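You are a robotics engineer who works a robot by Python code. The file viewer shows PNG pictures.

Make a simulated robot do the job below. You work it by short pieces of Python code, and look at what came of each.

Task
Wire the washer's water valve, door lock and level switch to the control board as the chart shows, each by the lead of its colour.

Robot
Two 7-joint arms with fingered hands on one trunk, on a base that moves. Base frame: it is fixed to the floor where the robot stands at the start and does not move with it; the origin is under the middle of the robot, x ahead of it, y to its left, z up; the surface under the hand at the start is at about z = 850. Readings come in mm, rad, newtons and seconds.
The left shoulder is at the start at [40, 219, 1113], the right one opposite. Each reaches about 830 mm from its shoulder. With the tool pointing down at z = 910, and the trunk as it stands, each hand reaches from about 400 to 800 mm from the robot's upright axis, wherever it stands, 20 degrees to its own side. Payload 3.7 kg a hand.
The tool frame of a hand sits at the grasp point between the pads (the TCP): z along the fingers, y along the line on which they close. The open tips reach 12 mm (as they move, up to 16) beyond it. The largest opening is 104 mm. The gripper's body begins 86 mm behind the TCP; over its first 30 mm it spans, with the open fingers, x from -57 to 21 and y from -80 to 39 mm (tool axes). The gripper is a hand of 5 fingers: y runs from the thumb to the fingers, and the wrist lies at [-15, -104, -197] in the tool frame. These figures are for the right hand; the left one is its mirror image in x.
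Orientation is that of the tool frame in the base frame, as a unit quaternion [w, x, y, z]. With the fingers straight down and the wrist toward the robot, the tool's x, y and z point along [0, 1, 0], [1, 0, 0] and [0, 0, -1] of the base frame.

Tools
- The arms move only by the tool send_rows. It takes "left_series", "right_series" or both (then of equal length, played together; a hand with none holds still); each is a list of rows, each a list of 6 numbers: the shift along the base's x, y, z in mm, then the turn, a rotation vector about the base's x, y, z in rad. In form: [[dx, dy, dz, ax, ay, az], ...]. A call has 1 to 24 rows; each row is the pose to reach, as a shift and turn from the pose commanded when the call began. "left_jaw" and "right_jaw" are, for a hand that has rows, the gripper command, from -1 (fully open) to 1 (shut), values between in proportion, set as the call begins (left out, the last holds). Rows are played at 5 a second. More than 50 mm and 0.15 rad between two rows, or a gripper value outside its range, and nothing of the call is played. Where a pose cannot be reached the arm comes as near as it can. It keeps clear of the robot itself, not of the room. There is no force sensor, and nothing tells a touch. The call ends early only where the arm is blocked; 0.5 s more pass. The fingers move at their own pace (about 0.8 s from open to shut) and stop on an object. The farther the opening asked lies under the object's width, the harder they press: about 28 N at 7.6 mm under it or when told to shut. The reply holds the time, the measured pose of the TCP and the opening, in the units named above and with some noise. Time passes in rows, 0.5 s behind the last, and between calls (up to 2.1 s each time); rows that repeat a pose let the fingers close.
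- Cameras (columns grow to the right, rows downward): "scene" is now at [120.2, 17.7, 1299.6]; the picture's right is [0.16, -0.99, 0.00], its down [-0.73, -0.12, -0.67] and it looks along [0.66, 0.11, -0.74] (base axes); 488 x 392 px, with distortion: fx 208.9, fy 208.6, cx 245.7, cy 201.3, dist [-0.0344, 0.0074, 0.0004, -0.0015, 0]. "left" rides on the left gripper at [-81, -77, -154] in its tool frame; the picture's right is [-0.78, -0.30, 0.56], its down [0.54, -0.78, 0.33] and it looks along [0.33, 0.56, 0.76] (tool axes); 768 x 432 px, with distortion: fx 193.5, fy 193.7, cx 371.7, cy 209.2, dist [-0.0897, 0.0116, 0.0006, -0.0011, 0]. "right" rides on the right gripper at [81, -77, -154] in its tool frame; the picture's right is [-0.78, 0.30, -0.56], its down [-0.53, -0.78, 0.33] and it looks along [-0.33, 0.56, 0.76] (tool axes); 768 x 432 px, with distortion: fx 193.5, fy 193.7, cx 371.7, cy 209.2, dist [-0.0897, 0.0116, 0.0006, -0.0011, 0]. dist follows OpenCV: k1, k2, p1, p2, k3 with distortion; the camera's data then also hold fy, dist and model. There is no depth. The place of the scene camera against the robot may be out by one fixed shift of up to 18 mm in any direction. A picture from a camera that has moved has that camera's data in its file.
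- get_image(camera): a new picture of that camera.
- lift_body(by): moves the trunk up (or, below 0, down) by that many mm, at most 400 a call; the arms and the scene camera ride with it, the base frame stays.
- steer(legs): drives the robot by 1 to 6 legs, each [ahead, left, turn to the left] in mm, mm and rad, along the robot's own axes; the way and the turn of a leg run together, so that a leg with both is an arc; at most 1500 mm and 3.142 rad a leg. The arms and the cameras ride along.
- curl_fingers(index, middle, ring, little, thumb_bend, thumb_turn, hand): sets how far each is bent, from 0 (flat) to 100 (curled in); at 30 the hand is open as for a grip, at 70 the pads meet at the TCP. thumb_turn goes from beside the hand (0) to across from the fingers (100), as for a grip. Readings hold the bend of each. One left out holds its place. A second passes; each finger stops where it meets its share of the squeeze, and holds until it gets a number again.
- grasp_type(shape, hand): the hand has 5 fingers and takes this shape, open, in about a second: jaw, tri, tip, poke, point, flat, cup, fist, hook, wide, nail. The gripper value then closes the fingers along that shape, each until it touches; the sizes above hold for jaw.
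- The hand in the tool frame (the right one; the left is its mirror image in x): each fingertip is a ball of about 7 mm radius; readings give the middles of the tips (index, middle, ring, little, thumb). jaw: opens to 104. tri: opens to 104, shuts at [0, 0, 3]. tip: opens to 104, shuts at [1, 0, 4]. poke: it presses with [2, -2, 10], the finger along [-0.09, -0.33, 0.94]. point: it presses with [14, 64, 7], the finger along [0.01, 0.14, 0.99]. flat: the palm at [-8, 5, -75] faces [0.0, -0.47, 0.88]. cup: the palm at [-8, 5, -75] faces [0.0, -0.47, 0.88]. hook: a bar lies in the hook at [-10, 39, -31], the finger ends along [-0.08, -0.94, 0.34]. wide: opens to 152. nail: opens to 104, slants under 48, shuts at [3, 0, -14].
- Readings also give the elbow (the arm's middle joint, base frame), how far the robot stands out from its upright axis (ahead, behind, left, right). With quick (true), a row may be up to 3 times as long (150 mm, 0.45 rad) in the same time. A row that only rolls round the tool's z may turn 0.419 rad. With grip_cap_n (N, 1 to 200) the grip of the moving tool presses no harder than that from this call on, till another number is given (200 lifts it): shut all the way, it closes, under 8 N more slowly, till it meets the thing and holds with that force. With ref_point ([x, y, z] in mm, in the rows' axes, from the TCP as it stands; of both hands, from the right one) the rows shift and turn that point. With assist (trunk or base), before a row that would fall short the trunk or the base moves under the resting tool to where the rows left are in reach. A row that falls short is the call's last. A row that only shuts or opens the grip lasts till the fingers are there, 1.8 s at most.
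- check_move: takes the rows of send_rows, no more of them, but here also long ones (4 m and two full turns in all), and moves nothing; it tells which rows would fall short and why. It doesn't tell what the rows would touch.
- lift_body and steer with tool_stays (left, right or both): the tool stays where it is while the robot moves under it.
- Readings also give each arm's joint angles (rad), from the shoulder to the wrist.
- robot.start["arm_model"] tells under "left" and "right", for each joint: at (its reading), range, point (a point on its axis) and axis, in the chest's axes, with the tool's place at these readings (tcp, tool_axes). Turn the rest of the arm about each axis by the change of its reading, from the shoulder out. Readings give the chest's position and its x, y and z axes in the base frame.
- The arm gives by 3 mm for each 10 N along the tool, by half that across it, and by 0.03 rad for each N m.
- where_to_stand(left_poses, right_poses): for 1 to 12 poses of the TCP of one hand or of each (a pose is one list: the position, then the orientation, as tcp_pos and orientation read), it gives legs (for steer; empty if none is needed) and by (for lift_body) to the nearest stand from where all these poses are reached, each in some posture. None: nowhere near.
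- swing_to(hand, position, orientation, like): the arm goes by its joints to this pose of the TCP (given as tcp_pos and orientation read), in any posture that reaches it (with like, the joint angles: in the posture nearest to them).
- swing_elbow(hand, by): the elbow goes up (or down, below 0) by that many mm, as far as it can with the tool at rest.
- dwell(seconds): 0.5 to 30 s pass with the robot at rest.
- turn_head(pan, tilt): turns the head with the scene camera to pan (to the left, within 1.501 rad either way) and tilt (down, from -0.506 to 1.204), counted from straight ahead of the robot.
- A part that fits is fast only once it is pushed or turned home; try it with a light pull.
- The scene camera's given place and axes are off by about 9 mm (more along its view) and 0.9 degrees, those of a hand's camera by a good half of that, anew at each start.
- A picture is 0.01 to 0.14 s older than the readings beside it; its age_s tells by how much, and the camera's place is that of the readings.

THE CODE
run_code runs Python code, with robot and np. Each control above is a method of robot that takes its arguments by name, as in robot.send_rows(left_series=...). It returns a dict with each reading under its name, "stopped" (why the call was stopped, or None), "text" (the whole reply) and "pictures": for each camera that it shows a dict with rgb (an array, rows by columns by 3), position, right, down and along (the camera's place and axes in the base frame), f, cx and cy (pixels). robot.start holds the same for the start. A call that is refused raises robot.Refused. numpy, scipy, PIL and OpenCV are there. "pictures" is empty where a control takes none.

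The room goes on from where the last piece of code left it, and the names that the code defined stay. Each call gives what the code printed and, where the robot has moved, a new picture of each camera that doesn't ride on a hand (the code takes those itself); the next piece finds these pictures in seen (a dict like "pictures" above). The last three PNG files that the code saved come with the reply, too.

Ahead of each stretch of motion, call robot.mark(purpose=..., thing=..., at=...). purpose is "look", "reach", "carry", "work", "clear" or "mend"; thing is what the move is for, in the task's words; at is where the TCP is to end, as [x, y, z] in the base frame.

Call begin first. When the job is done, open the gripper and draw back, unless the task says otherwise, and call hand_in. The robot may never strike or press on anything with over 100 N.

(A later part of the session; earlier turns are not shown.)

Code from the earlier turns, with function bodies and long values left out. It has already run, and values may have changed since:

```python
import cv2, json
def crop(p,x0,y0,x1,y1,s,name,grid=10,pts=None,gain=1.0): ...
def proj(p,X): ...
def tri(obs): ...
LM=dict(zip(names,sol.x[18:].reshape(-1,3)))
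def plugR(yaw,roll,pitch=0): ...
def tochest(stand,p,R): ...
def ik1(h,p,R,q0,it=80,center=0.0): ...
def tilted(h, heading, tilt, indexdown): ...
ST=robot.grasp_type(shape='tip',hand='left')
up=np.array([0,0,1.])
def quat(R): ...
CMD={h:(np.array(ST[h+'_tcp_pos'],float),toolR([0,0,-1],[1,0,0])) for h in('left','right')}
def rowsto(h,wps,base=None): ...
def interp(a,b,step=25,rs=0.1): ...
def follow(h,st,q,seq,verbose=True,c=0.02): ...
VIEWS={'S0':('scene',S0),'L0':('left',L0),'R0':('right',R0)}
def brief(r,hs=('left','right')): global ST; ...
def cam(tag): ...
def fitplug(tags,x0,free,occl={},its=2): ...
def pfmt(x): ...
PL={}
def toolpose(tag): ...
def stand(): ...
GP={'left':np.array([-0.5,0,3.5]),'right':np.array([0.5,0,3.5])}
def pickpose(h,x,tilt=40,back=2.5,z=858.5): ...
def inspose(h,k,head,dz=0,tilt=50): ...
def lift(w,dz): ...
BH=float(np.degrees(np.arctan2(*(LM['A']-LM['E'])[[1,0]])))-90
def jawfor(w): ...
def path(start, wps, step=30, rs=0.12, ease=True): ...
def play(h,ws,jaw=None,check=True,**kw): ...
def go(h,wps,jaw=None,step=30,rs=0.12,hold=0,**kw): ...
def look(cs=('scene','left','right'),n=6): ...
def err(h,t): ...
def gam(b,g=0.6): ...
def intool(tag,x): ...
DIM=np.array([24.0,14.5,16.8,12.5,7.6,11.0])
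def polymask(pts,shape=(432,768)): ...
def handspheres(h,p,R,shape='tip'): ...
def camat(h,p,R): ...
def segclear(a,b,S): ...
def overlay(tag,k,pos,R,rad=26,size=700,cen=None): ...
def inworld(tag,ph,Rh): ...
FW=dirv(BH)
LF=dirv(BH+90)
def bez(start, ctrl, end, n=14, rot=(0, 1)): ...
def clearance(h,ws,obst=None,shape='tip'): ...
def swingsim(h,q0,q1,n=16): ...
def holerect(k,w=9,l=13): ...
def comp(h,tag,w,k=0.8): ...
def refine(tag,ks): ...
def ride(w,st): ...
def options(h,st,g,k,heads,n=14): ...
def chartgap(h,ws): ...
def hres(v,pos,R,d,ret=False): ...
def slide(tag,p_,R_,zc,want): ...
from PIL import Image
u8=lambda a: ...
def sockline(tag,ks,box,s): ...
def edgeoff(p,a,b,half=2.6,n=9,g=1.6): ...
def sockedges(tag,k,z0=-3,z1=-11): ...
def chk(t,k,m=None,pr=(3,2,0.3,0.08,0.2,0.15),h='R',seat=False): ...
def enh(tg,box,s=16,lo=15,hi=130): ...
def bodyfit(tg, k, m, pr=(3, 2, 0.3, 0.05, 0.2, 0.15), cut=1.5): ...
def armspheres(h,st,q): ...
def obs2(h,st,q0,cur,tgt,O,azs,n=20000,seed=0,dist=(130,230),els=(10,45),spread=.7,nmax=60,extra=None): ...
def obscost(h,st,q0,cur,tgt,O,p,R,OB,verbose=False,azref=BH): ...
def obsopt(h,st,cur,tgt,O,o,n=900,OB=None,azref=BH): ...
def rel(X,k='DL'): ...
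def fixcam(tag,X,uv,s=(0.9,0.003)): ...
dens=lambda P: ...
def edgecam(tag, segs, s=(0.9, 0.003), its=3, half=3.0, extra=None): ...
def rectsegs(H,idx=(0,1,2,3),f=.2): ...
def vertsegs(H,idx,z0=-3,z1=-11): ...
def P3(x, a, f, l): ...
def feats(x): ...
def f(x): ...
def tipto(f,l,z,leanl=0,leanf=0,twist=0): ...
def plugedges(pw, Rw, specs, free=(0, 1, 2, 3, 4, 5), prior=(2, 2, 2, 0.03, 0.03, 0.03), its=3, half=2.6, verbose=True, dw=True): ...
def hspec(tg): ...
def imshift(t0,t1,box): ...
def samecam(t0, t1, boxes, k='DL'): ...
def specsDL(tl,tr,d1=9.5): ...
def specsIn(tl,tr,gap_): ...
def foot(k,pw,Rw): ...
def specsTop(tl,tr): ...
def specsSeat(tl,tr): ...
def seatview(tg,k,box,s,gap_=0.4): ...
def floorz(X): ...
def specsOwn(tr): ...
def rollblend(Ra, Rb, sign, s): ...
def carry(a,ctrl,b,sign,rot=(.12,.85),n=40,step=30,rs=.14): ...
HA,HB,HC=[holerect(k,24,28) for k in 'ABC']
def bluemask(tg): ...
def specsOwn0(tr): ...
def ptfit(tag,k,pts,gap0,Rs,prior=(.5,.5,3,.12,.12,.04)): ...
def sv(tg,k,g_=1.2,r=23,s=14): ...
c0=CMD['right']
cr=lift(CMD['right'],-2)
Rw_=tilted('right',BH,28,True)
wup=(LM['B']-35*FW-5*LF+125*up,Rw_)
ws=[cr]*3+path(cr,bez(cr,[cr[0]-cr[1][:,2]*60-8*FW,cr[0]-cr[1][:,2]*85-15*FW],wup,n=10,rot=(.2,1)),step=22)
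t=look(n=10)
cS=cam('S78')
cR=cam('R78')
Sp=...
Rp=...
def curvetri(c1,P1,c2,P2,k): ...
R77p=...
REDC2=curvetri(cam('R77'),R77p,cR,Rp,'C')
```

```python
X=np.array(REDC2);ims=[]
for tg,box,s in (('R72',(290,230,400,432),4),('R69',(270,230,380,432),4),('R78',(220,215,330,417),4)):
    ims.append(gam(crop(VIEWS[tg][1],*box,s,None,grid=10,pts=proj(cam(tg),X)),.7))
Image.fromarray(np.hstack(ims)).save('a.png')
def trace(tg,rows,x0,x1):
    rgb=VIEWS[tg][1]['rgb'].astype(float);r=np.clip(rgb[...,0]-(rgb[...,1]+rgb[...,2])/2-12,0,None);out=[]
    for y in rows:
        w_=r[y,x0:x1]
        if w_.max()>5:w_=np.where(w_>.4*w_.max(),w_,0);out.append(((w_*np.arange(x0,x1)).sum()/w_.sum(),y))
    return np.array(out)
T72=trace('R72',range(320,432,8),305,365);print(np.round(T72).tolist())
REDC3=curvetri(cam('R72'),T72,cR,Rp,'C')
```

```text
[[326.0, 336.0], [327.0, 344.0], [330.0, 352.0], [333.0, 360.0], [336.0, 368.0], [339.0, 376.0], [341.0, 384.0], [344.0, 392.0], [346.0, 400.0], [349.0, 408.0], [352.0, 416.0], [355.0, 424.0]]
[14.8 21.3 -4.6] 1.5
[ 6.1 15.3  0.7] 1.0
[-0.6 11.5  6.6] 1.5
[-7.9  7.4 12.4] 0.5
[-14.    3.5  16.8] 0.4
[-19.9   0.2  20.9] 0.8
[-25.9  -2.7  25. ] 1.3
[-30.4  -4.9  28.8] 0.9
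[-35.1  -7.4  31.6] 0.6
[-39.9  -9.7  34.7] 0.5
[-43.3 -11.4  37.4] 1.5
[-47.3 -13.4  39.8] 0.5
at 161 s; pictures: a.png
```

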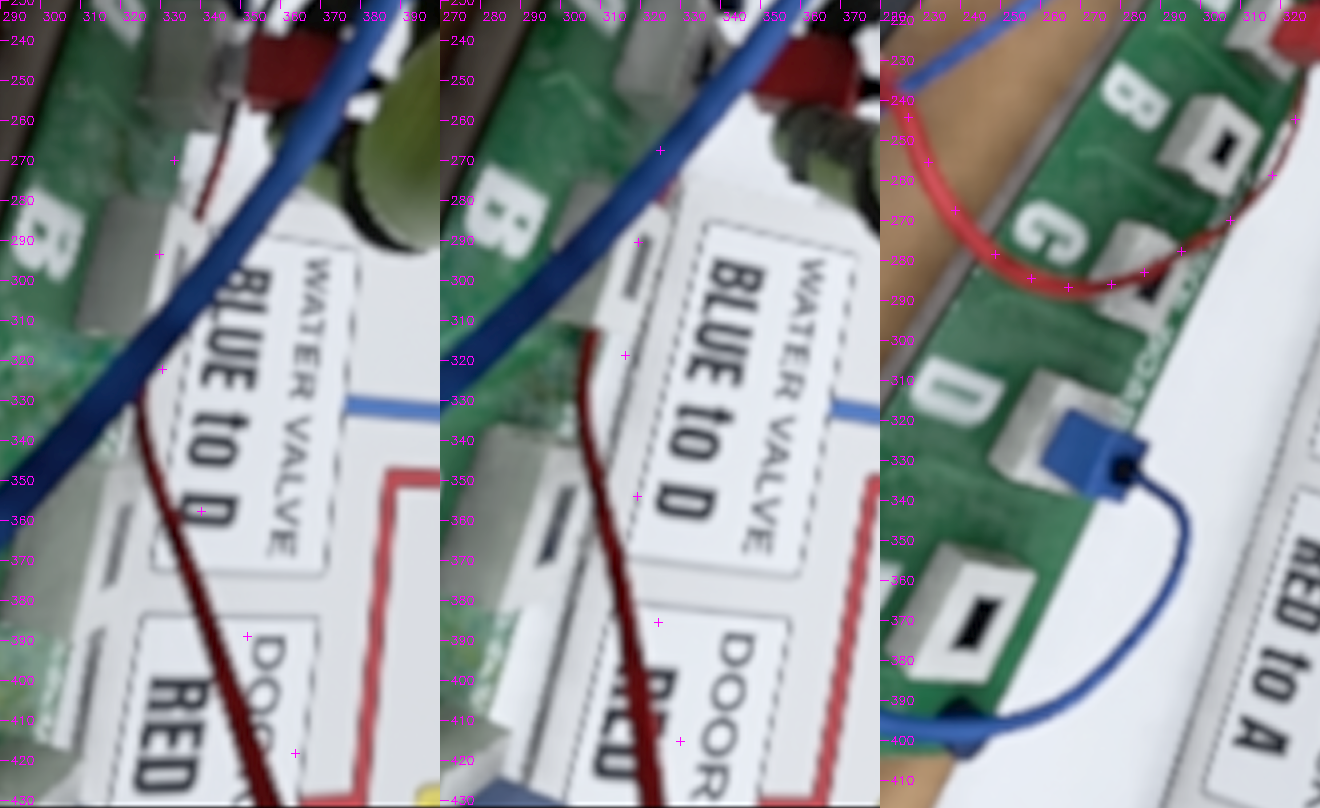

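```python
def unrel(k,P):return np.array([LM[k]+p[0]*FW+p[1]*LF+p[2]*up for p in P])
BLUE=np.vstack([[(537,107,935),(540.9,102.5,950),(550,84,963),(560,63,965),(567,34,955)],unrel('DL',[(15,36,32),(13,20,22),(11,3,12),(9,-25,8),(9,-45,10),(19,-69,17),(33,-85,27),(47,-97,37),(63,-103,48)]),[(650,-127,956),(670,-119,970),(685,-104,972),(691,-84,972),(699,-68,955)]])
RED=np.vstack([REDC3,unrel('C',[(-61,-16,50),(-74,-18,55),(-87,-17,59),(-101,-14,62),(-110,-9,61),(-117,-3,52)]),unrel('A',[(0,0,45),(0,20,62),(-3,45,45),(-3,40,18)])])
OBST=[np.r_[LM[k]+15*up,16] for k in('WV','D','DL','A')]+[np.r_[p,3] for p in np.vstack([BLUE,RED])]
Image.fromarray(gam(crop(VIEWS['S78'][1],200,190,400,320,6,None,grid=20,pts=proj(cam('S78'),np.vstack([BLUE,RED]))),0.8)).save('c.png')
st=stand();ql=np.array(ST['left_joint angles']);qr=np.array(ST['right_joint angles'])
y1=PL['y1'].copy();y1[6:]=DIM;y1,r_,vs=fitplug(['S78','L78','R78'],y1,[0,1,3]);print(pfmt(y1)[:60],r_)
gy=pickpose('left',y1,40,3.5,859.3)
for o in options('left',st,gy,'C',(-90,),n=14):print(o)
wC=inspose('left','C',-90,0,50);wC2=inspose('left','C',-90,8,22)
qC=ik1('left',*tochest(st,*wC),[1.1,0.2,-1.1,0.9,2.0,-1.6,-2.7],40,.03)[0];o=follow('left',st,qC,[wC,wC2],False)[0];qC2=o[2];print(np.round(qC,2),np.round(qC2,2),o[0])
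print(clearance('left',[wC,wC2]),chartgap('left',[wC,wC2]),rel(handspheres('left',*wC)[[19,20],:3],'C'))
O=np.vstack([handspheres('left',*wC),armspheres('left',st,qC),handspheres('left',*wC2),armspheres('left',st,qC2)])
cands=obs2('right',st,qr,CMD['right'],LM['C'],O,[(190,240)],n=20000,dist=(130,240),spread=.8,nmax=40)
for o in cands[:8]:print(np.round(o[0],2),np.round(o[1]),'az %.0f el %.0f d %.0f ang %.2f m %.2f'%o[3:8],np.round(o[8],1),np.round(o[9]),round(o[10]),np.round(o[2][:,2],2))
```

```text
pos [507.04 286.32 858.6 ] yaw/roll/pitch [-88.52   0.     0 9.296179332499575
(np.float64(0.29), -90, [-0.5, 0.9, 0.2, 2.0, 1.5, -0.8, 0.1], [1.1, 0.2, -1.1, 0.9, 2.0, -1.6, -2.7])
[ 1.07  0.15 -1.07  0.92  1.97 -1.62 -2.7 ] [ 1.36 -0.02 -1.48  0.75  2.07 -1.68 -2.42] 0.33013323729436883
[(7, -7), (15, -4)] [79, 120] [[102.8 142.9 155.8]
 [ 75.8 171.7  54.6]]
1.41 [ 788. -170.  953.] az 238 el 28 d 180 ang 1.06 m 0.33 [ 0.8  1.1 -1.2  2.  -0.1 -0.7  0.8] [190.  48.] 93 [ 0.69 -0.12 -0.72]
1.41 [ 773.  -64. 1002.] az 238 el 25 d 174 ang 0.89 m 0.38 [ 0.6  0.9 -0.9  1.9  0.3  0.   0.1] [200. 188.] 38 [ 0.77  0.43 -0.47]
1.56 [ 727.  -67. 1058.] az 238 el 21 d 193 ang 1.04 m 0.29 [ 0.3  0.9 -0.6  2.  -0.1  0.2 -0. ] [166. 170.] 36 [ 0.87  0.47 -0.13]
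1.61 [ 735. -122. 1067.] az 235 el 22 d 213 ang 1.11 m 0.21 [ 0.   0.8 -0.3  2.2 -0.9 -0.   0.8] [138. 121.] 86 [ 0.96  0.24 -0.15]
1.65 [ 752. -192.  927.] az 235 el 23 d 217 ang 0.84 m 0.32 [ 1.1  1.1 -1.5  2.1  0.3 -0.8  0.4] [317.  40.] 98 [ 0.57 -0.26 -0.78]
1.67 [ 658.  -72. 1074.] az 237 el 16 d 231 ang 1.27 m 0.32 [ 1.2  1.1 -1.7  1.8  0.7  1.  -0.3] [153. 330.] 45 [ 0.52  0.85 -0.02]
1.69 [ 744. -163.  979.] az 231 el 15 d 217 ang 0.91 m 0.21 [ 0.8  1.2 -1.3  2.2 -0.5 -0.7  0.7] [292.  70.] 70 [ 0.88 -0.14 -0.46]
1.71 [ 574.   12. 1019.] az 237 el 18 d 197 ang 1.42 m 0.23 [ 1.5  1.  -2.1  2.1  0.3  0.5 -0.8] [154. 267.] 47 [ 0.46  0.89 -0.05]
at 161 s; pictures: c.png
```

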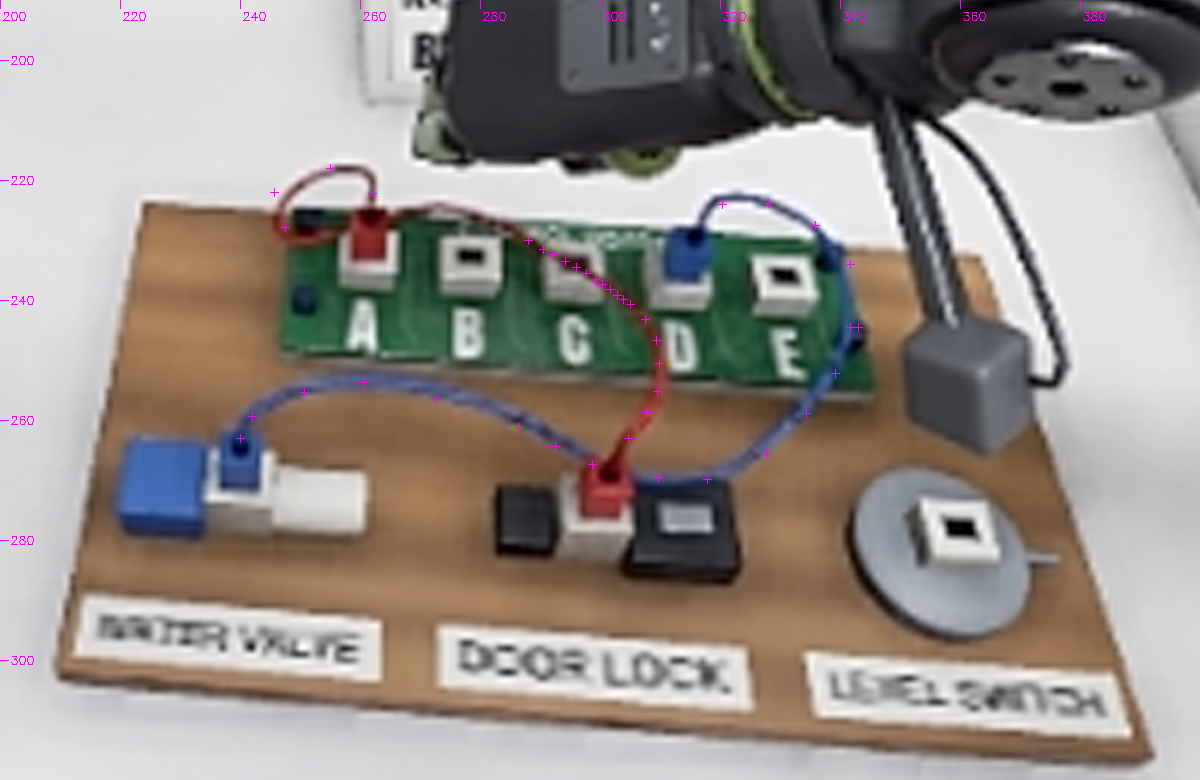

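```python
cands=obs2('right',st,qr,CMD['right'],LM['C'],O,[(160,212)],n=45000,dist=(150,250),els=(12,35),spread=.8,nmax=25)
print(len(cands))
for o in cands[:8]:print(np.round(o[0],2),np.round(o[1]),'az %.0f el %.0f d %.0f ang %.2f m %.2f'%o[3:8],np.round(o[8],1),np.round(o[9]),round(o[10]),np.round(o[2][:,2],2))
OB=np.array(OBST,float);O2=np.vstack([O])
oo=[obsopt('right',st,CMD['right'],LM['C'],O,cands[i],n=700,azref=175) for i in range(min(4,len(cands)))]
for b in oo:
    c=camat('right',b[1],b[2]);print(round(b[0],2),rel(c['position'],'C'),rel(handspheres('right',b[1],b[2])[[19],:3],'C'),rel(b[1],'C'),'sight',[round(segclear(c['position'],LM['C']+z*up+l*LF,OB),1) for z,l in((0,0),(6,-6),(6,6))])
```

```text
0
at 161 s; pictures: none, as the robot has not moved
```

```python
wCh=inspose('left','C',-90,15,50)
O=np.vstack([handspheres('left',*wCh),armspheres('left',st,qC),handspheres('left',*lift(wC2,7))])
cands=obs2('right',st,qr,CMD['right'],LM['C'],O,[(175,218)],n=45000,dist=(150,270),els=(12,30),spread=.7,nmax=25)
print(len(cands))
for o in cands[:8]:print(np.round(o[0],2),np.round(o[1]),'az %.0f el %.0f d %.0f ang %.2f m %.2f'%o[3:8],np.round(o[8],1),np.round(o[9]),round(o[10]),np.round(o[2][:,2],2))
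OB=np.array(OBST,float)
oo=[obsopt('right',st,CMD['right'],LM['C'],O,cands[i],n=700,azref=170) for i in range(min(4,len(cands)))]
for b in oo:
    c=camat('right',b[1],b[2]);print(round(b[0],2),rel(c['position'],'C'),rel(handspheres('right',b[1],b[2])[[19],:3],'C'),rel(b[1],'C'),'sight',[round(segclear(c['position'],LM['C']+z*up+l*LF,OB),1) for z,l in((0,0),(6,-6),(6,6))])
```

```text
25
1.17 [601. 112. 987.] az 182 el 17 d 232 ang 0.69 m 0.24 [ 1.1  0.5 -1.7  2.3 -0.1 -0.9  0. ] [205. 388.] 41 [ 0.86  0.33 -0.39]
1.22 [585.  91. 994.] az 191 el 12 d 224 ang 0.87 m 0.16 [ 0.9  0.7 -1.6  2.3 -0.3 -0.6 -0.1] [191. 379.] 45 [ 0.85  0.48 -0.24]
1.34 [572.  98. 992.] az 195 el 30 d 244 ang 0.70 m 0.22 [ 1.4  0.6 -1.7  2.3  0.6 -0.7 -0.4] [187. 364.] 57 [ 0.7   0.45 -0.56]
1.4 [ 578.   31. 1034.] az 217 el 19 d 224 ang 1.02 m 0.19 [ 1.1  1.  -1.6  2.3  0.4  0.2 -0.6] [168. 350.] 45 [ 0.62  0.76 -0.21]
1.42 [ 564.   45. 1003.] az 211 el 23 d 248 ang 0.73 m 0.23 [ 1.4  0.9 -1.9  2.3  0.9 -0.  -0.8] [243. 388.] 51 [ 0.53  0.67 -0.52]
1.43 [ 737. -175.  973.] az 217 el 25 d 179 ang 1.28 m 0.17 [ 0.8  1.  -1.3  2.3 -0.4 -1.2  0.9] [200.  68.] 81 [ 0.74 -0.3  -0.6 ]
1.45 [ 590.   77. 1023.] az 212 el 30 d 201 ang 1.19 m 0.17 [ 1.3  0.8 -1.7  2.3  0.3 -0.4 -0.8] [128. 248.] 36 [ 0.74  0.66 -0.17]
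1.46 [580.  34. 995.] az 213 el 25 d 252 ang 0.59 m 0.29 [ 1.6  0.9 -2.1  2.2  1.2  0.1 -0.6] [288. 375.] 36 [ 0.45  0.63 -0.64]
[586. 114. 990.] az -171 el 19 d 221 ang 0.94 m 0.23 sens 1.33 pen 0.72 [136. 355.] [ 1.   0.6 -1.5  2.3  0.1 -0.8 -0.6] gaps 77 51 138 30
[585. 109. 996.] az -171 el 15 d 220 ang 0.98 m 0.22 sens 1.35 pen 0.82 [136. 364.] [ 0.9  0.6 -1.5  2.3 -0.1 -0.7 -0.5] gaps 68 50 143 30
[575. 105. 996.] az -163 el 35 d 237 ang 0.77 m 0.30 sens 1.14 pen 0.00 [156. 364.] [ 1.3  0.6 -1.6  2.2  0.9 -0.7 -0.8] gaps 82 52 120 35
[ 576.   25. 1042.] az -142 el 17 d 218 ang 1.15 m 0.31 sens 0.95 pen 0.00 [138. 362.] [ 1.   1.1 -1.5  2.2  0.2  0.3 -0.5] gaps 73 50 147 56
2.29 [[-208.7   13.    71.8]] [[-216.9    2.5  177. ]] [[-70.8 146.   88. ]] sight [np.float64(8.3), np.float64(6.2), np.float64(0.9)]
2.33 [[-212.1   14.6   56. ]] [[-227.2   -6.4  158.9]] [[-72.6 141.2  94.3]] sight [np.float64(2.1), np.float64(3.5), np.float64(1.5)]
1.82 [[-192.3  -13.3  137.4]] [[-163.2  -10.5  239.4]] [[-83.4 139.   94.1]] sight [np.float64(2.4), np.float64(-1.7), np.float64(-1.6)]
1.88 [[-188.2  -90.    61.9]] [[-176.9 -147.7  150.3]] [[-99.3  61.4 140.2]] sight [np.float64(10.3), np.float64(13.4), np.float64(2.6)]
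at 161 s; pictures: none, as the robot has not moved
```

```python
rs_=[c for c in cands if rel(c[1],'C')[0][1]<-60];print(len(rs_))
oo=[obsopt('right',st,(np.array([740,-170,980.]),CMD['right'][1]),LM['C'],O,c,n=1000,azref=165) for c in rs_[:3]]
for b in oo:
    c=camat('right',b[1],b[2]);print(round(b[0],2),rel(c['position'],'C'),rel(handspheres('right',b[1],b[2])[[19],:3],'C'),rel(b[1],'C'),'sight',[round(segclear(c['position'],LM['C']+z*up+l*LF,OB),1) for z,l in((0,0),(6,-6),(6,6))])
o=rs_[0];c=camat('right',o[1],o[2]);print(rel(c['position'],'C'),[round(segclear(c['position'],LM['C']+z*up+l*LF,OB),1) for z,l in((0,0),(6,-6),(6,6))])
```

```text
9
[ 735. -174.  991.] az -146 el 23 d 164 ang 1.48 m 0.30 sens 1.25 pen 0.00 [126.  78.] [ 0.4  0.9 -1.   2.2 -0.9 -1.2  1. ] gaps 36 82 149 31
[ 718. -150. 1018.] az -153 el 25 d 180 ang 1.61 m 0.31 sens 1.30 pen 0.00 [ 91. 216.] [-0.1  0.6 -0.5  2.2 -1.3 -0.7  1.2] gaps 49 83 162 30
[ 728. -168. 1002.] az -148 el 22 d 167 ang 1.53 m 0.31 sens 1.29 pen 0.00 [108. 111.] [ 0.1  0.8 -0.7  2.2 -1.1 -1.   1. ] gaps 33 81 156 30
1.65 [[-140.8  -54.5   63.7]] [[-205.8 -123.9  110.6]] [[  12.  -168.1   89.8]] sight [np.float64(10.3), np.float64(11.6), np.float64(2.6)]
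1.74 [[-157.8  -39.7   76.2]] [[-220.4 -124.3   90. ]] [[   0.8 -140.8  116.1]] sight [np.float64(8.9), np.float64(8.3), np.float64(1.6)]
1.65 [[-146.7  -50.7   61.2]] [[-214.  -124.1   97.8]] [[   6.3 -160.2  100.5]] sight [np.float64(10.3), np.float64(11.3), np.float64(2.6)]
[[-148.1  -66.1   80.6]] [np.float64(10.3), np.float64(11.8), np.float64(2.6)]
at 161 s; pictures: none, as the robot has not moved
```

```python
b=oo[2];wo=(b[1],b[2]);cl,cr=CMD['left'],CMD['right']
hy=lift(gy,20);print(rollblend(cl[1],hy[1],1,1)[1],rollblend(cl[1],hy[1],-1,1)[1])
for sg in (1,-1):
    wsl=carry(cl,[cl[0]+[0,-10,10],hy[0]+[0,5,150],hy[0]+[0,0,90]],hy,sg,rot=(0,.72))
    q=ql;mm=9
    for w_ in wsl:q,e,m,_=ik1('left',*tochest(st,*w_),q,14,.02);mm=min(mm,m)
    print(sg,len(wsl),round(mm,2),np.round(q,2),min(c[0] for c in clearance('left',wsl)))
    if mm>.1:WL=wsl
wsr=bez(cr,[cr[0]+[20,-60,25],wo[0]+[0,10,45]],wo,n=20);wsr=path(cr,wsr,step=20,rs=.1)
q=qr
for w_ in wsr:
    q,e,m,_=ik1('right',*tochest(st,*w_),q,14,.02);A_=armspheres('right',st,q)
    print(np.round(w_[0]),clearance('right',[w_]),chartgap('right',[w_]),'m %.2f'%m,np.round(q,1),'arm low',round((A_[:,2]-A_[:,3]).min()),np.round(A_[8,:3]))
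print(robot.check_move(right_series=rowsto('right',wsr))['text'][:200]);print(robot.check_move(left_series=rowsto('left',WL[:24]))['text'][:200])
```

```text
3.8668731820815188 -2.4163121250980675
1 32 0.0 [ 1.62  1.57 -2.34  2.06 -0.72  0.17 -3.  ] 20
-1 22 0.1 [ 0.95  1.57 -1.67  2.07  2.45 -0.16 -0.44] 20
[ 646.   15. 1030.] [(117, 78)] [233] m 0.37 [ 1.6  0.8 -1.7  2.1  1.2 -0.7 -0.2] arm low 1151 [ 549. -397. 1226.]
[ 652.   -2. 1035.] [(121, 76)] [235] m 0.31 [ 1.6  0.8 -1.6  2.2  1.1 -0.8 -0.2] arm low 1149 [ 536. -418. 1209.]
[ 659.  -18. 1038.] [(124, 75)] [235] m 0.26 [ 1.5  0.9 -1.5  2.3  1.  -0.8 -0.1] arm low 1133 [ 521. -435. 1193.]
[ 666.  -33. 1040.] [(125, 66)] [234] m 0.21 [ 1.4  1.  -1.5  2.3  0.8 -0.8 -0. ] arm low 1118 [ 507. -449. 1178.]
[ 672.  -47. 1041.] [(126, 60)] [233] m 0.17 [ 1.3  1.  -1.4  2.3  0.7 -0.8  0.1] arm low 1104 [ 492. -461. 1164.]
[ 678.  -60. 1042.] [(126, 55)] [232] m 0.14 [ 1.2  1.1 -1.3  2.4  0.5 -0.8  0.2] arm low 1091 [ 478. -470. 1151.]
[ 684.  -73. 1042.] [(125, 52)] [231] m 0.12 [ 1.1  1.1 -1.3  2.4  0.4 -0.8  0.3] arm low 1078 [ 465. -477. 1138.]
[ 690.  -85. 1041.] [(124, 51)] [229] m 0.10 [ 1.   1.1 -1.2  2.4  0.2 -0.8  0.4] arm low 1066 [ 452. -482. 1126.]
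[ 696.  -97. 1040.] [(122, 50)] [227] m 0.09 [ 0.8  1.1 -1.1  2.4  0.  -0.8  0.5] arm low 1053 [ 441. -485. 1113.]
[ 701. -108. 1038.] [(119, 50)] [225] m 0.10 [ 0.7  1.1 -1.1  2.4 -0.1 -0.8  0.6] arm low 1040 [ 430. -486. 1100.]
[ 707. -119. 1036.] [(117, 52)] [223] m 0.11 [ 0.6  1.1 -1.   2.4 -0.3 -0.9  0.7] arm low 1026 [ 421. -486. 1086.]
[ 712. -130. 1033.] [(113, 52)] [220] m 0.12 [ 0.5  1.1 -1.   2.4 -0.5 -0.9  0.7] arm low 1011 [ 411. -483. 1071.]
[ 717. -140. 1029.] [(79, 52)] [217] m 0.15 [ 0.4  1.  -0.9  2.4 -0.6 -0.9  0.8] arm low 995 [ 402. -478. 1055.]
[ 721. -150. 1024.] [(67, 52)] [214] m 0.18 [ 0.3  1.  -0.9  2.3 -0.7 -1.   0.9] arm low 977 [ 393. -470. 1037.]
[ 725. -159. 1017.] [(55, 47)] [211] m 0.23 [ 0.3  0.9 -0.8  2.3 -0.9 -1.   1. ] arm low 958 [ 383. -460. 1018.]
[ 727. -166. 1007.] [(40, 34)] [206] m 0.29 [ 0.2  0.8 -0.8  2.2 -1.  -1.   1. ] arm low 938 [ 372. -446.  998.]
[ 728. -168. 1002.] [(33, 30)] [204] m 0.31 [ 0.2  0.8 -0.8  2.2 -1.1 -1.   1. ] arm low 929 [ 366. -439.  989.]
every row is in reach
right fingertips at the last pose, as now bent (base frame): [[741.0, -158.0, 1018.0], [684.0, -166.0, 1022.0], [674.0, -180.0, 1030.0], [668.0, -189.0, 1037.0], [721.0, -179.0, 
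every row is in reach
left fingertips at the last pose, as now bent (base frame): [[530.0, 290.0, 878.0], [503.0, 328.0, 912.0], [500.0, 346.0, 908.0], [499.0, 360.0, 905.0], [485.0, 290.0, 879.0]]
at 161 s; pictures: scene
```

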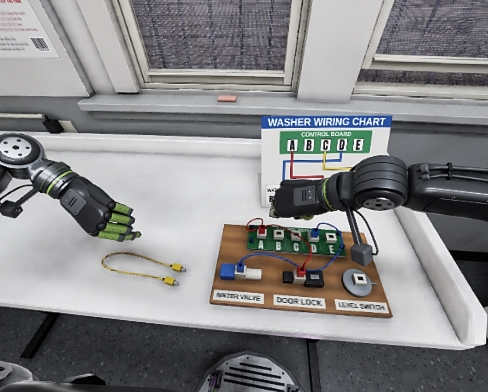

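```python
wsr=path(cr,bez(cr,[cr[0]+[70,-30,20],wo[0]+[30,20,50]],wo,n=20),step=17,rs=.09)
q=qr;mm=9
for w_ in wsr:q,e,m,_=ik1('right',*tochest(st,*w_),q,14,.02);mm=min(mm,m)
print(len(wsr),round(mm,2),min(c[0] for c in clearance('right',wsr)),min(c[1] for c in clearance('right',wsr)),min(chartgap('right',wsr)))
q=ql
for w_ in WL+interp(hy,gy):q,e,m,_=ik1('left',*tochest(st,*w_),q,14,.02);print(np.round(q,1),end=' ') if False else None
print(np.round(q,2),m)
hC=inspose('left','C',-90,22,50)
for q0 in (q,np.array([-0.5,0.9,0.2,2.0,1.5,-0.8,0.1])):
    ws=carry(gy,[gy[0]+[0,0,150],[560,200,1090],hC[0]+[0,0,130]],hC,1,rot=(.05,.8));q_=q0;out=[]
    for w_ in ws:q_,e,m,_=ik1('left',*tochest(st,*w_),q_,14,.02);out.append(round(m,2))
    print(len(ws),out,np.round(q_,1),rollblend(gy[1],hC[1],1,1)[1])
q=ql
for w_ in WL:q,e,m,_=ik1('left',*tochest(st,*w_),q,14,.02);print(np.round(w_[0]),np.round(q,2),round(m,2))
```

```text
19 0.19 33 30 198
[ 0.56  1.53 -1.33  2.03  2.61 -0.15 -0.64] 0.25154376334053286
27 [np.float64(0.39), np.float64(0.3), np.float64(0.17), np.float64(0.14), np.float64(0.04), np.float64(0.0), np.float64(0.0), np.float64(0.0), np.float64(0.34), np.float64(0.52), np.float64(0.59), np.float64(0.63), np.float64(0.63), np.float64(0.57), np.float64(0.53), np.float64(0.49), np.float64(0.46), np.float64(0.44), np.float64(0.42), np.float64(0.41), np.float64(0.4), np.float64(0.39), np.float64(0.39), np.float64(0.4), np.float64(0.41), np.float64(0.36), np.float64(0.34)] [ 1.1  0.2 -1.1  1.   2.  -1.6 -2.7] 3.0034874440733224
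27 [np.float64(0.45), np.float64(0.41), np.float64(0.42), np.float64(0.43), np.float64(0.45), np.float64(0.48), np.float64(0.51), np.float64(0.54), np.float64(0.58), np.float64(0.61), np.float64(0.65), np.float64(0.63), np.float64(0.59), np.float64(0.55), np.float64(0.52), np.float64(0.49), np.float64(0.46), np.float64(0.44), np.float64(0.42), np.float64(0.41), np.float64(0.4), np.float64(0.39), np.float64(0.39), np.float64(0.4), np.float64(0.41), np.float64(0.36), np.float64(0.34)] [ 1.1  0.2 -1.1  1.   2.  -1.6 -2.7] 3.0034874440733224
[ 505.  346. 1032.] [ 0.36  1.52 -0.37  1.86  2.41 -1.44 -2.27] 0.45
[ 505.  343. 1033.] [ 0.32  1.55 -0.38  1.84  2.5  -1.39 -2.23] 0.36
[ 505.  340. 1034.] [ 0.32  1.58 -0.43  1.84  2.59 -1.33 -2.19] 0.27
[ 505.  337. 1033.] [ 0.44  1.61 -0.6   1.84  2.67 -1.27 -2.15] 0.19
[ 505.  333. 1033.] [ 0.73  1.62 -0.93  1.84  2.73 -1.22 -2.08] 0.13
[ 505.  330. 1032.] [ 1.18  1.62 -1.39  1.86  2.76 -1.18 -1.99] 0.1
[ 506.  327. 1030.] [ 1.71  1.65 -1.92  1.87  2.76 -1.13 -1.87] 0.1
[ 506.  324. 1028.] [ 2.06  1.69 -2.27  1.9   2.73 -1.08 -1.73] 0.13
[ 506.  322. 1026.] [ 2.09  1.72 -2.3   1.92  2.72 -1.02 -1.61] 0.14
[ 506.  319. 1023.] [ 2.08  1.75 -2.3   1.95  2.7  -0.96 -1.49] 0.16
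[ 506.  316. 1020.] [ 2.05  1.78 -2.29  1.99  2.68 -0.89 -1.36] 0.18
[ 507.  313. 1016.] [ 2.01  1.79 -2.25  2.02  2.65 -0.81 -1.22] 0.21
[ 507.  311. 1012.] [ 1.94  1.8  -2.21  2.06  2.61 -0.74 -1.08] 0.25
[ 507.  308. 1007.] [ 1.85  1.8  -2.15  2.09  2.56 -0.66 -0.92] 0.3
[ 507.  305. 1001.] [ 1.75  1.8  -2.07  2.13  2.5  -0.58 -0.75] 0.36
[507. 303. 993.] [ 1.62  1.79 -1.97  2.16  2.42 -0.51 -0.56] 0.36
[508. 300. 985.] [ 1.47  1.77 -1.86  2.18  2.3  -0.45 -0.32] 0.33
[508. 298. 973.] [ 1.31  1.74 -1.73  2.2   2.13 -0.4  -0.05] 0.31
[508. 295. 950.] [ 1.19  1.7  -1.69  2.19  2.05 -0.33  0.06] 0.32
[508. 293. 921.] [ 1.1   1.65 -1.71  2.15  2.14 -0.25 -0.08] 0.36
[508. 293. 891.] [ 1.03  1.59 -1.72  2.1   2.34 -0.18 -0.32] 0.42
[508. 293. 881.] [ 0.95  1.57 -1.67  2.07  2.45 -0.16 -0.44] 0.42
at 161 s; pictures: none, as the robot has not moved
```

```python
qp=ik1('left',*tochest(st,*gy),[-0.3,1.0,0.0,2.0,1.6,-0.7,0.1],30,0)[0];hov=lift(gy,95)
q2=ik1('left',*tochest(st,*hov),qp,30,0)[0];print(np.round(qp,2),np.round(q2,2))
for q_ in (qp,q2):A_=armspheres('left',st,q_);print('elbow',np.round(A_[8,:3]),'wrist',np.round(A_[0,:3]),'low',round((A_[:,2]-A_[:,3]).min()))
for w_ in swingsim('left',ql,q2,10):
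    S=handspheres('left',*w_);print(np.round(w_[0]),np.round(w_[1][:,2],2),clearance('left',[w_]))
```

```text
[-0.52  1.04  0.11  2.03  1.6  -0.66  0.09] [-0.7   1.17  0.47  2.21  1.66 -0.74  0.32]
elbow [ 116.  467. 1063.] wrist [ 400.  428. 1002.] low 954
elbow [ 113.  488. 1111.] wrist [ 400.  428. 1097.] low 1049
[ 503.  346. 1033.] [ 0.45 -0.35 -0.82] [(172, 234)]
[ 503.  339. 1011.] [ 0.37 -0.24 -0.9 ] [(149, 217)]
[503. 331. 992.] [ 0.27 -0.17 -0.95] [(130, 201)]
[501. 322. 977.] [ 0.17 -0.14 -0.98] [(114, 185)]
[500. 313. 965.] [ 0.07 -0.15 -0.99] [(102, 172)]
[499. 304. 957.] [-0.02 -0.21 -0.98] [(93, 163)]
[499. 296. 952.] [-0.07 -0.3  -0.95] [(89, 160)]
[501. 291. 950.] [-0.09 -0.41 -0.91] [(87, 158)]
[504. 290. 951.] [-0.06 -0.53 -0.84] [(90, 158)]
[508. 293. 956.] [ 0.02 -0.64 -0.77] [(95, 164)]
at 161 s; pictures: none, as the robot has not moved
```

```python
robot.mark(purpose='reach',thing='first yellow plug',at=[float(v) for v in gy[0]])
r=robot.swing_to(hand='left',position=[float(v) for v in hov[0]],orientation=[float(v) for v in quat(hov[1])],like=[float(v) for v in q2]);brief(r,['left']);CMD['left']=hov
go('left',[lift(gy,18)],jaw=jawfor(27),step=30)
t=look(('left',),n=10);err('left',t)
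Image.fromarray(np.hstack([overlay('L'+t,None,None,None,30,size=700,cen=y1[:3]),overlay('L'+t,None,y1[:3],plugR(*y1[3:6]),30,size=700,cen=y1[:3])])).save('a.png')
```

```text
t 164.0 stopped None base [209.7, -16.3, 0.146] chest [212.1, -17.8, 1213.7]
left [507.3, 293.1, 955.5] [0.244, 0.655, 0.674, -0.24] w 29.8 q [-0.668, 1.134, 0.466, 2.208, 1.642, -0.778, 0.311] tips [0.4, 22.1, 4.5] [0.1, -23.0, 3.4]
t 165.2 stopped None base [209.7, -16.3, 0.146] chest [212.1, -17.9, 1213.7]
left [507.5, 291.3, 877.8] [0.243, 0.657, 0.673, -0.239] w 26.5 q [-0.552, 1.075, 0.162, 2.068, 1.607, -0.66, 0.133] tips [-0.7, 20.1, 4.5] [-0.2, -20.5, 2.9]
actual-cmd [ 0.33  1.53 -0.39] rot(mrad) [ 2.21  2.89 -0.97]
at 165 s; pictures: scene, a.png
```

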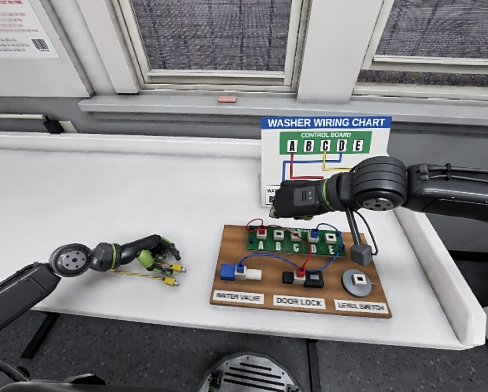

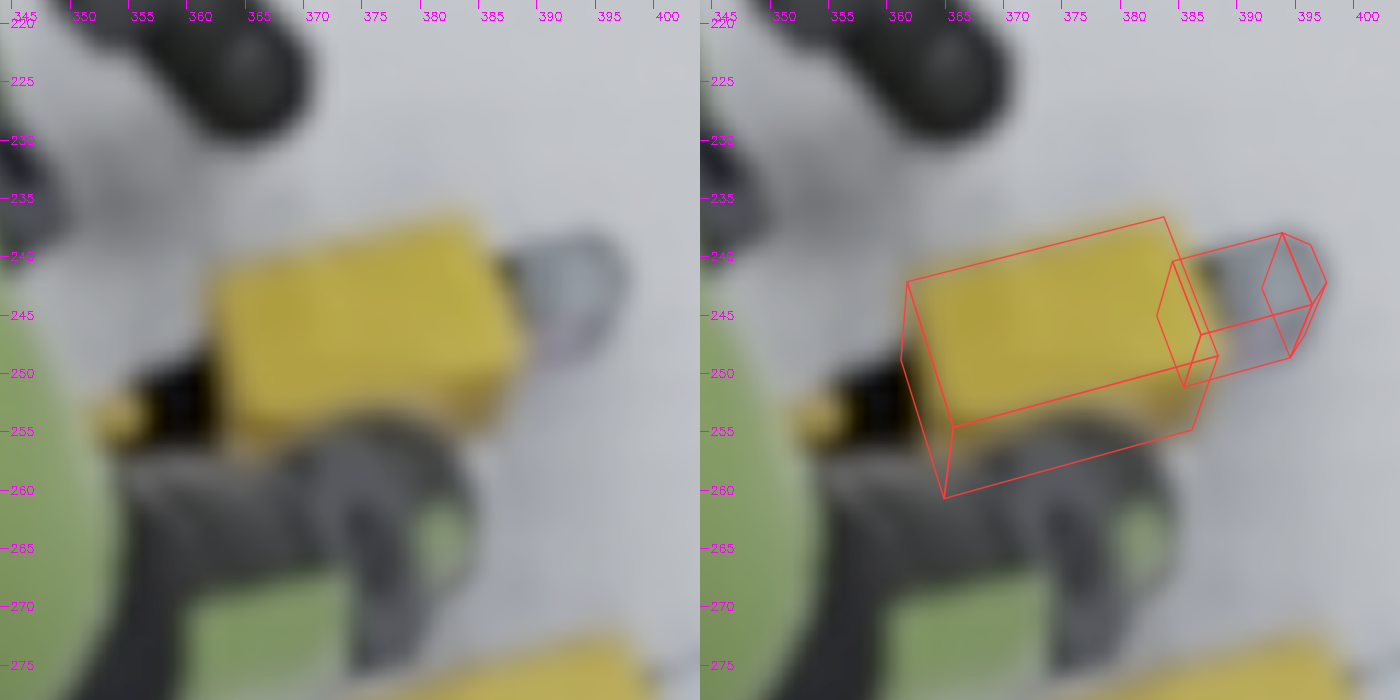

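```python
mL=polymask([(345,256),(364,257),(372,253),(380,253),(386,259),(386,270),(410,268),(410,300),(345,300)])
y,r_,vs=fitplug(['L'+t],np.r_[y1[:2],858.3,y1[3:]],[0,1,3],{'L'+t:mL});print(pfmt(y)[:60],r_)
y1[:2]=y[:2];y1[2]=858.3;y1[3]=(y[3]+y1[3])/2
gy=pickpose('left',y1,40,3.5,859.0);w=comp('left','L'+t,gy,.8)
robot.mark(purpose='reach',thing='first yellow plug',at=[float(v) for v in gy[0]])
play('left',[lift(w,10),lift(w,3),w],jaw=jawfor(23))
t=look(('left',),n=10);err('left',t)
mL=polymask([(345,256),(364,256),(372,252),(380,252),(386,258),(386,266),(410,264),(410,300),(345,300)])
y,r_,vs=fitplug(['L'+t],y1,[0,1,3],{'L'+t:mL});print(pfmt(y)[:60],round(r_,2))
p0,R0=intool('L'+t,y);print(p0,np.round(R0,2));tp,tR=toolpose('L'+t);print('tips in plug',np.round((tp+np.array(ST['left_fingertips'])[[0,4]]@tR.T-y[:3])@plugR(y[3],0),1),tp,ST['left_tcp_pos'])
Image.fromarray(np.hstack([overlay('L'+t,None,None,None,30,cen=y[:3]),overlay('L'+t,None,y[:3],plugR(*y[3:6]),30,cen=y[:3])])).save('a.png')
```

```text
pos [507.11 286.29 858.3 ] yaw/roll/pitch [-87.8   0.    0.  9.97900192826804
t 166.2 stopped None base [209.7, -16.3, 0.146] chest [212.0, -17.9, 1213.7]
left [508.6, 290.3, 862.5] [0.247, 0.655, 0.674, -0.237] w 24.0 q [-0.532, 1.04, 0.117, 2.037, 1.595, -0.639, 0.093] tips [-0.1, 17.4, 4.2] [0.4, -19.6, 3.2]
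actual-cmd [ 1.25 -0.14  0.83] rot(mrad) [ 2.55 -2.27  1.45]
pos [509.03 283.85 858.3 ] yaw/roll/pitch [-89.61   0.     0 16.42
[-3.35 -0.34  7.37] [[-0.77 -0.02 -0.64]
 [-0.03  1.    0.  ]
 [ 0.64  0.02 -0.77]]
tips in plug [[ -5.   17.6   0.4]
 [ -5.  -19.4   0.7]] [509.1  291.16 861.8 ] [508.6, 290.3, 862.5]
at 166 s; pictures: scene, a.png
```

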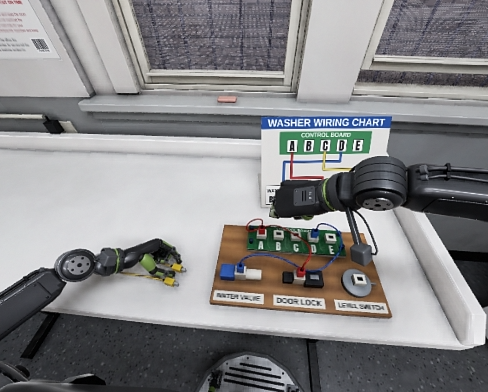

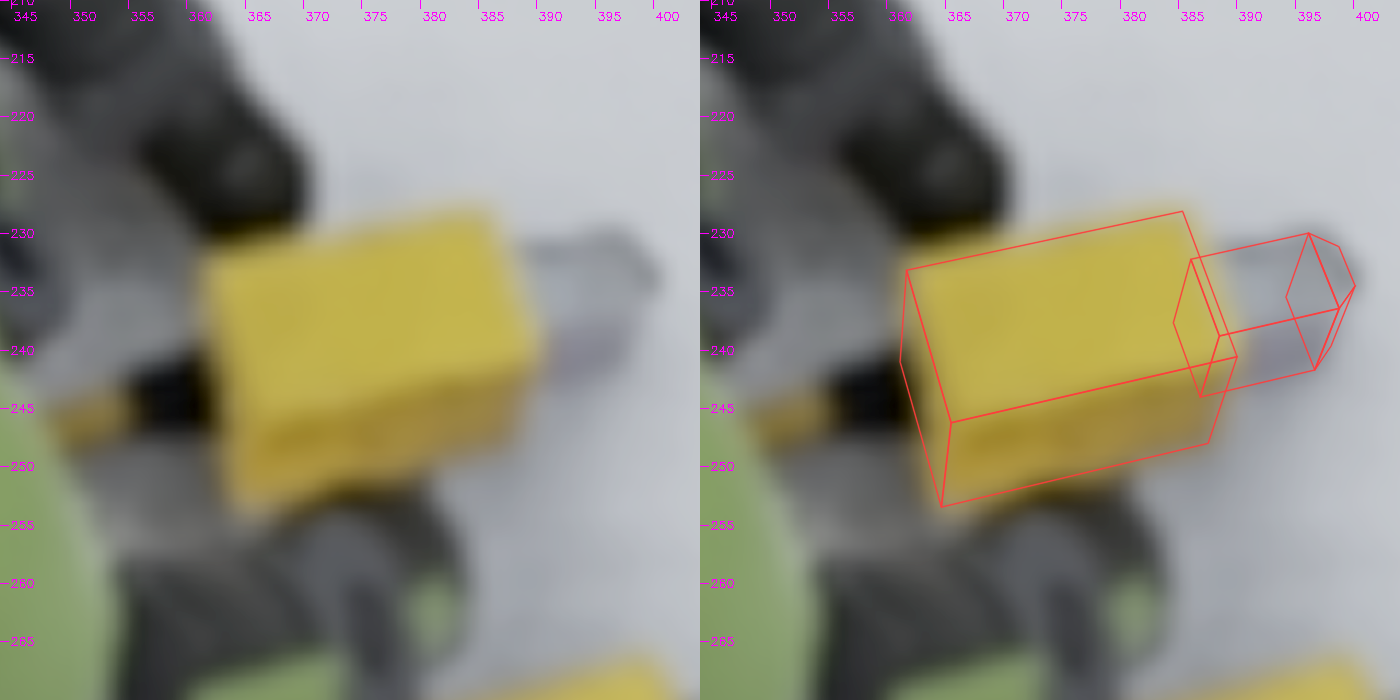

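```python
import inspect
print([k for k in VIEWS if k[1:] in('77','78','79','80')])
print('p0',p0,'R0',np.round(R0,3),'GP',GP)
pw,Rw=inworld('L80',p0,R0);print(pw,np.round(Rw,3))
print(CMD['left'],ST['left_fingertips'],ST['left_gripper_width'])
Image.fromarray(overlay('L80',None,pw,Rw,rad=36,size=860,cen=pw)).save('a.png')
Image.fromarray(gam(np.clip(VIEWS['L80'][1]['rgb'],0,255))).save('b.png')
Image.fromarray(cv2.resize(gam(np.clip(seen['scene']['rgb'],0,255)),None,fx=2.4,fy=2.4,interpolation=cv2.INTER_CUBIC)).save('c.png')
print(len(wsr),wsr[0][0],wsr[-1][0],CMD['right'][0])
```

```text
['S77', 'L77', 'R77', 'S78', 'L78', 'R78', 'L79', 'L80']
p0 [-3.35 -0.34  7.37] R0 [[-0.77 -0.02 -0.64]
 [-0.03  1.    0.01]
 [ 0.64  0.02 -0.77]] GP {'left': array([-1. , -1.2,  3. ]), 'right': array([ 1. , -1.2,  3. ])}
[509.03 283.85 858.3 ] [[ 0.01  1.    0.  ]
 [-1.    0.01  0.  ]
 [-0.    0.    1.  ]]
(array([507.85, 291.3 , 860.97]), array([[-0.02,  1.  ,  0.02],
       [ 0.76,  0.03, -0.64],
       [-0.64,  0.  , -0.76]])) [[-0.1, 17.4, 4.2], [8.6, -4.0, -47.0], [25.2, -7.2, -54.5], [35.8, -8.1, -60.9], [0.4, -19.6, 3.2]] 24.0
19 [ 649.76   19.97 1028.62] [ 727.79 -167.66 1002.19] [ 642.62   23.64 1026.62]
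at 166 s; pictures: a.png, b.png, c.png
```

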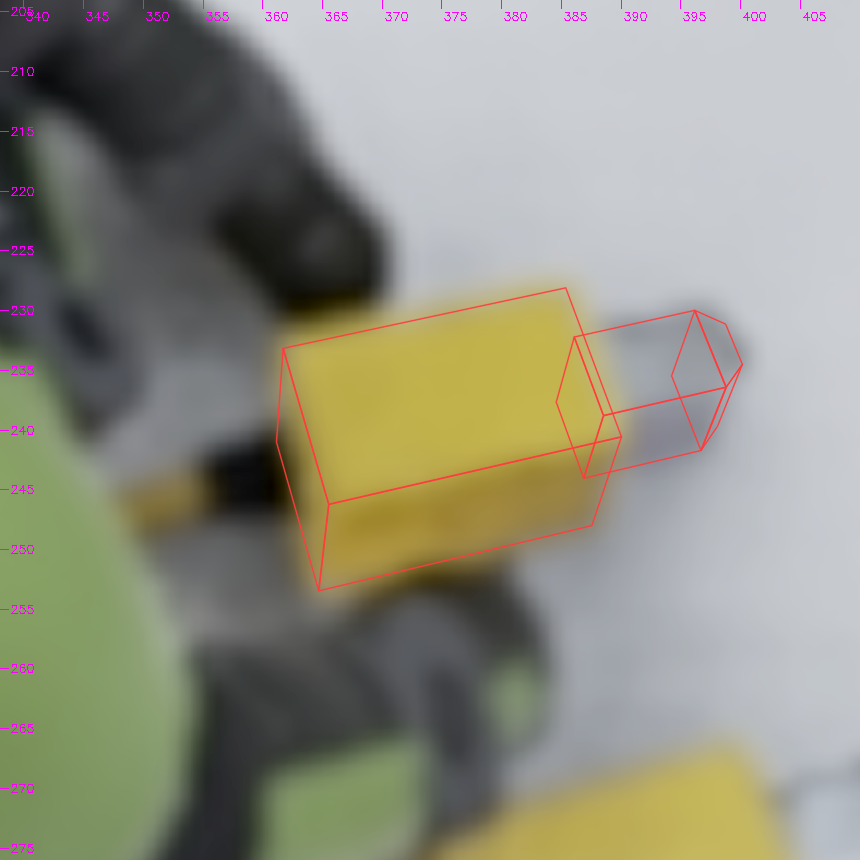

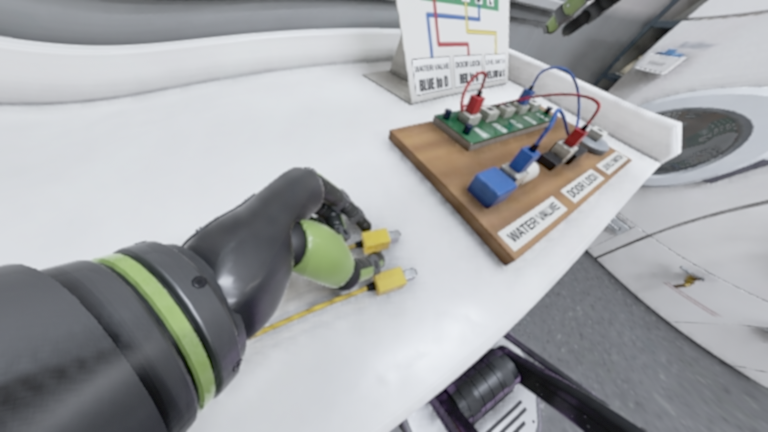

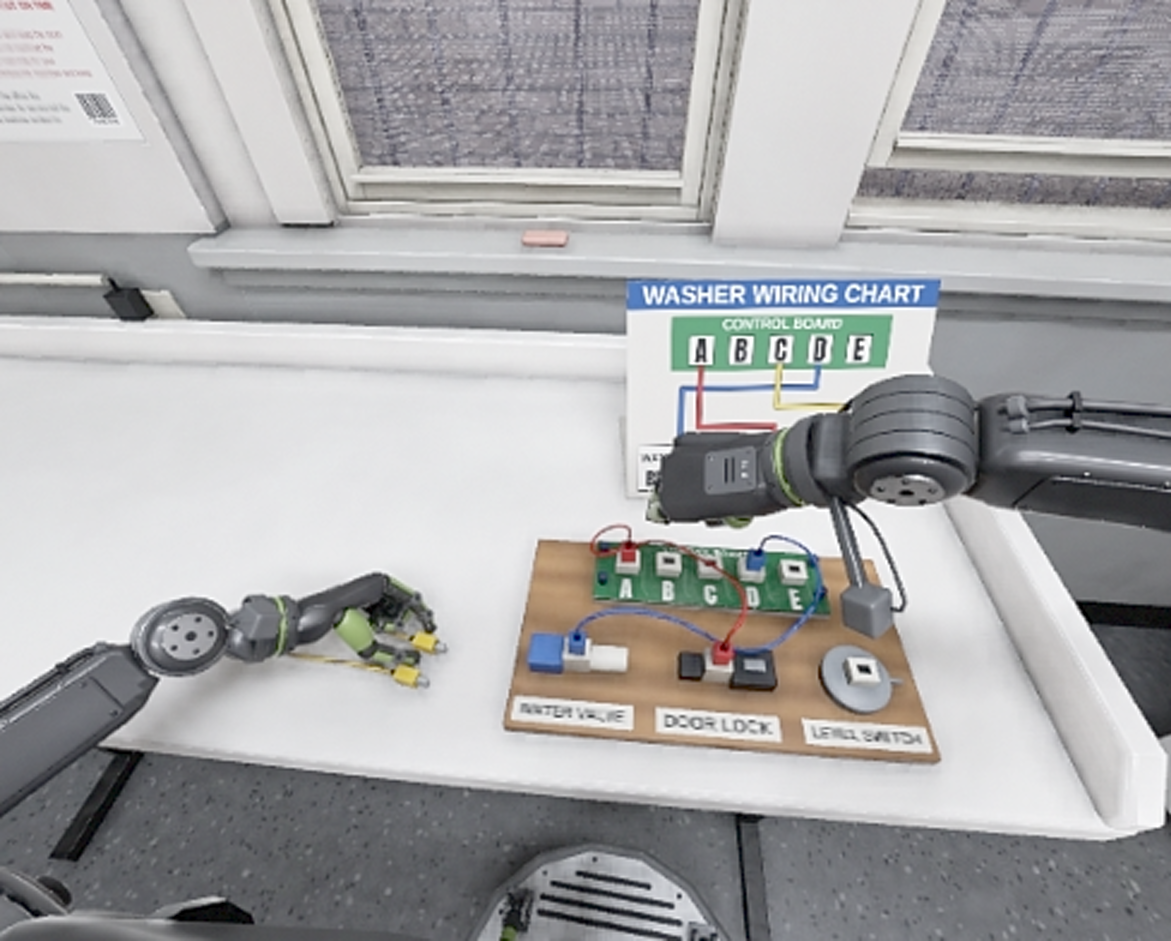

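```python
w=(CMD['left'][0]+np.array([0,-1.2,0]),CMD['left'][1])
robot.mark(purpose='reach',thing='yellow lead, first plug',at=w[0].tolist())
play('left',[w])
play('left',[w]*4,jaw=1,grip_cap_n=18)
t=look(('left',),8);err('left',t)
pw,Rw=inworld('L80',p0,R0)
tp,tR=toolpose('L'+t);p1_,R1_=tR.T@(pw-tp),tR.T@Rw;print(p1_)
Image.fromarray(overlay('L'+t,None,pw,Rw,rad=36,size=860,cen=pw)).save('a.png')
print(ST['left_fingertips'])
```

```text
t 166.6 stopped None base [209.7, -16.3, 0.146] chest [211.7, -17.9, 1213.7]
left [508.9, 290.5, 862.8] [0.247, 0.654, 0.675, -0.237] w 21.9 q [-0.531, 1.042, 0.115, 2.035, 1.595, -0.641, 0.094] tips [0.0, 19.7, 4.2] [-1.0, -19.3, 2.8]
t 167.9 stopped None base [209.7, -16.3, 0.146] chest [212.1, -18.2, 1213.7]
left [508.3, 292.3, 862.5] [0.246, 0.654, 0.675, -0.237] w 12.6 q [-0.529, 1.04, 0.113, 2.035, 1.593, -0.639, 0.096] tips [-0.8, 13.0, 4.0] [-1.0, -12.3, 3.6]
actual-cmd [ 0.65  1.71 -0.05] rot(mrad) [ 2.58 -0.08  0.72]
[-4.43  0.25  7.13]
[[-0.8, 13.0, 4.0], [8.1, -3.8, -51.4], [25.0, -7.3, -60.3], [34.7, -7.8, -65.7], [-1.0, -12.3, 3.6]]
at 168 s; pictures: scene, a.png
```

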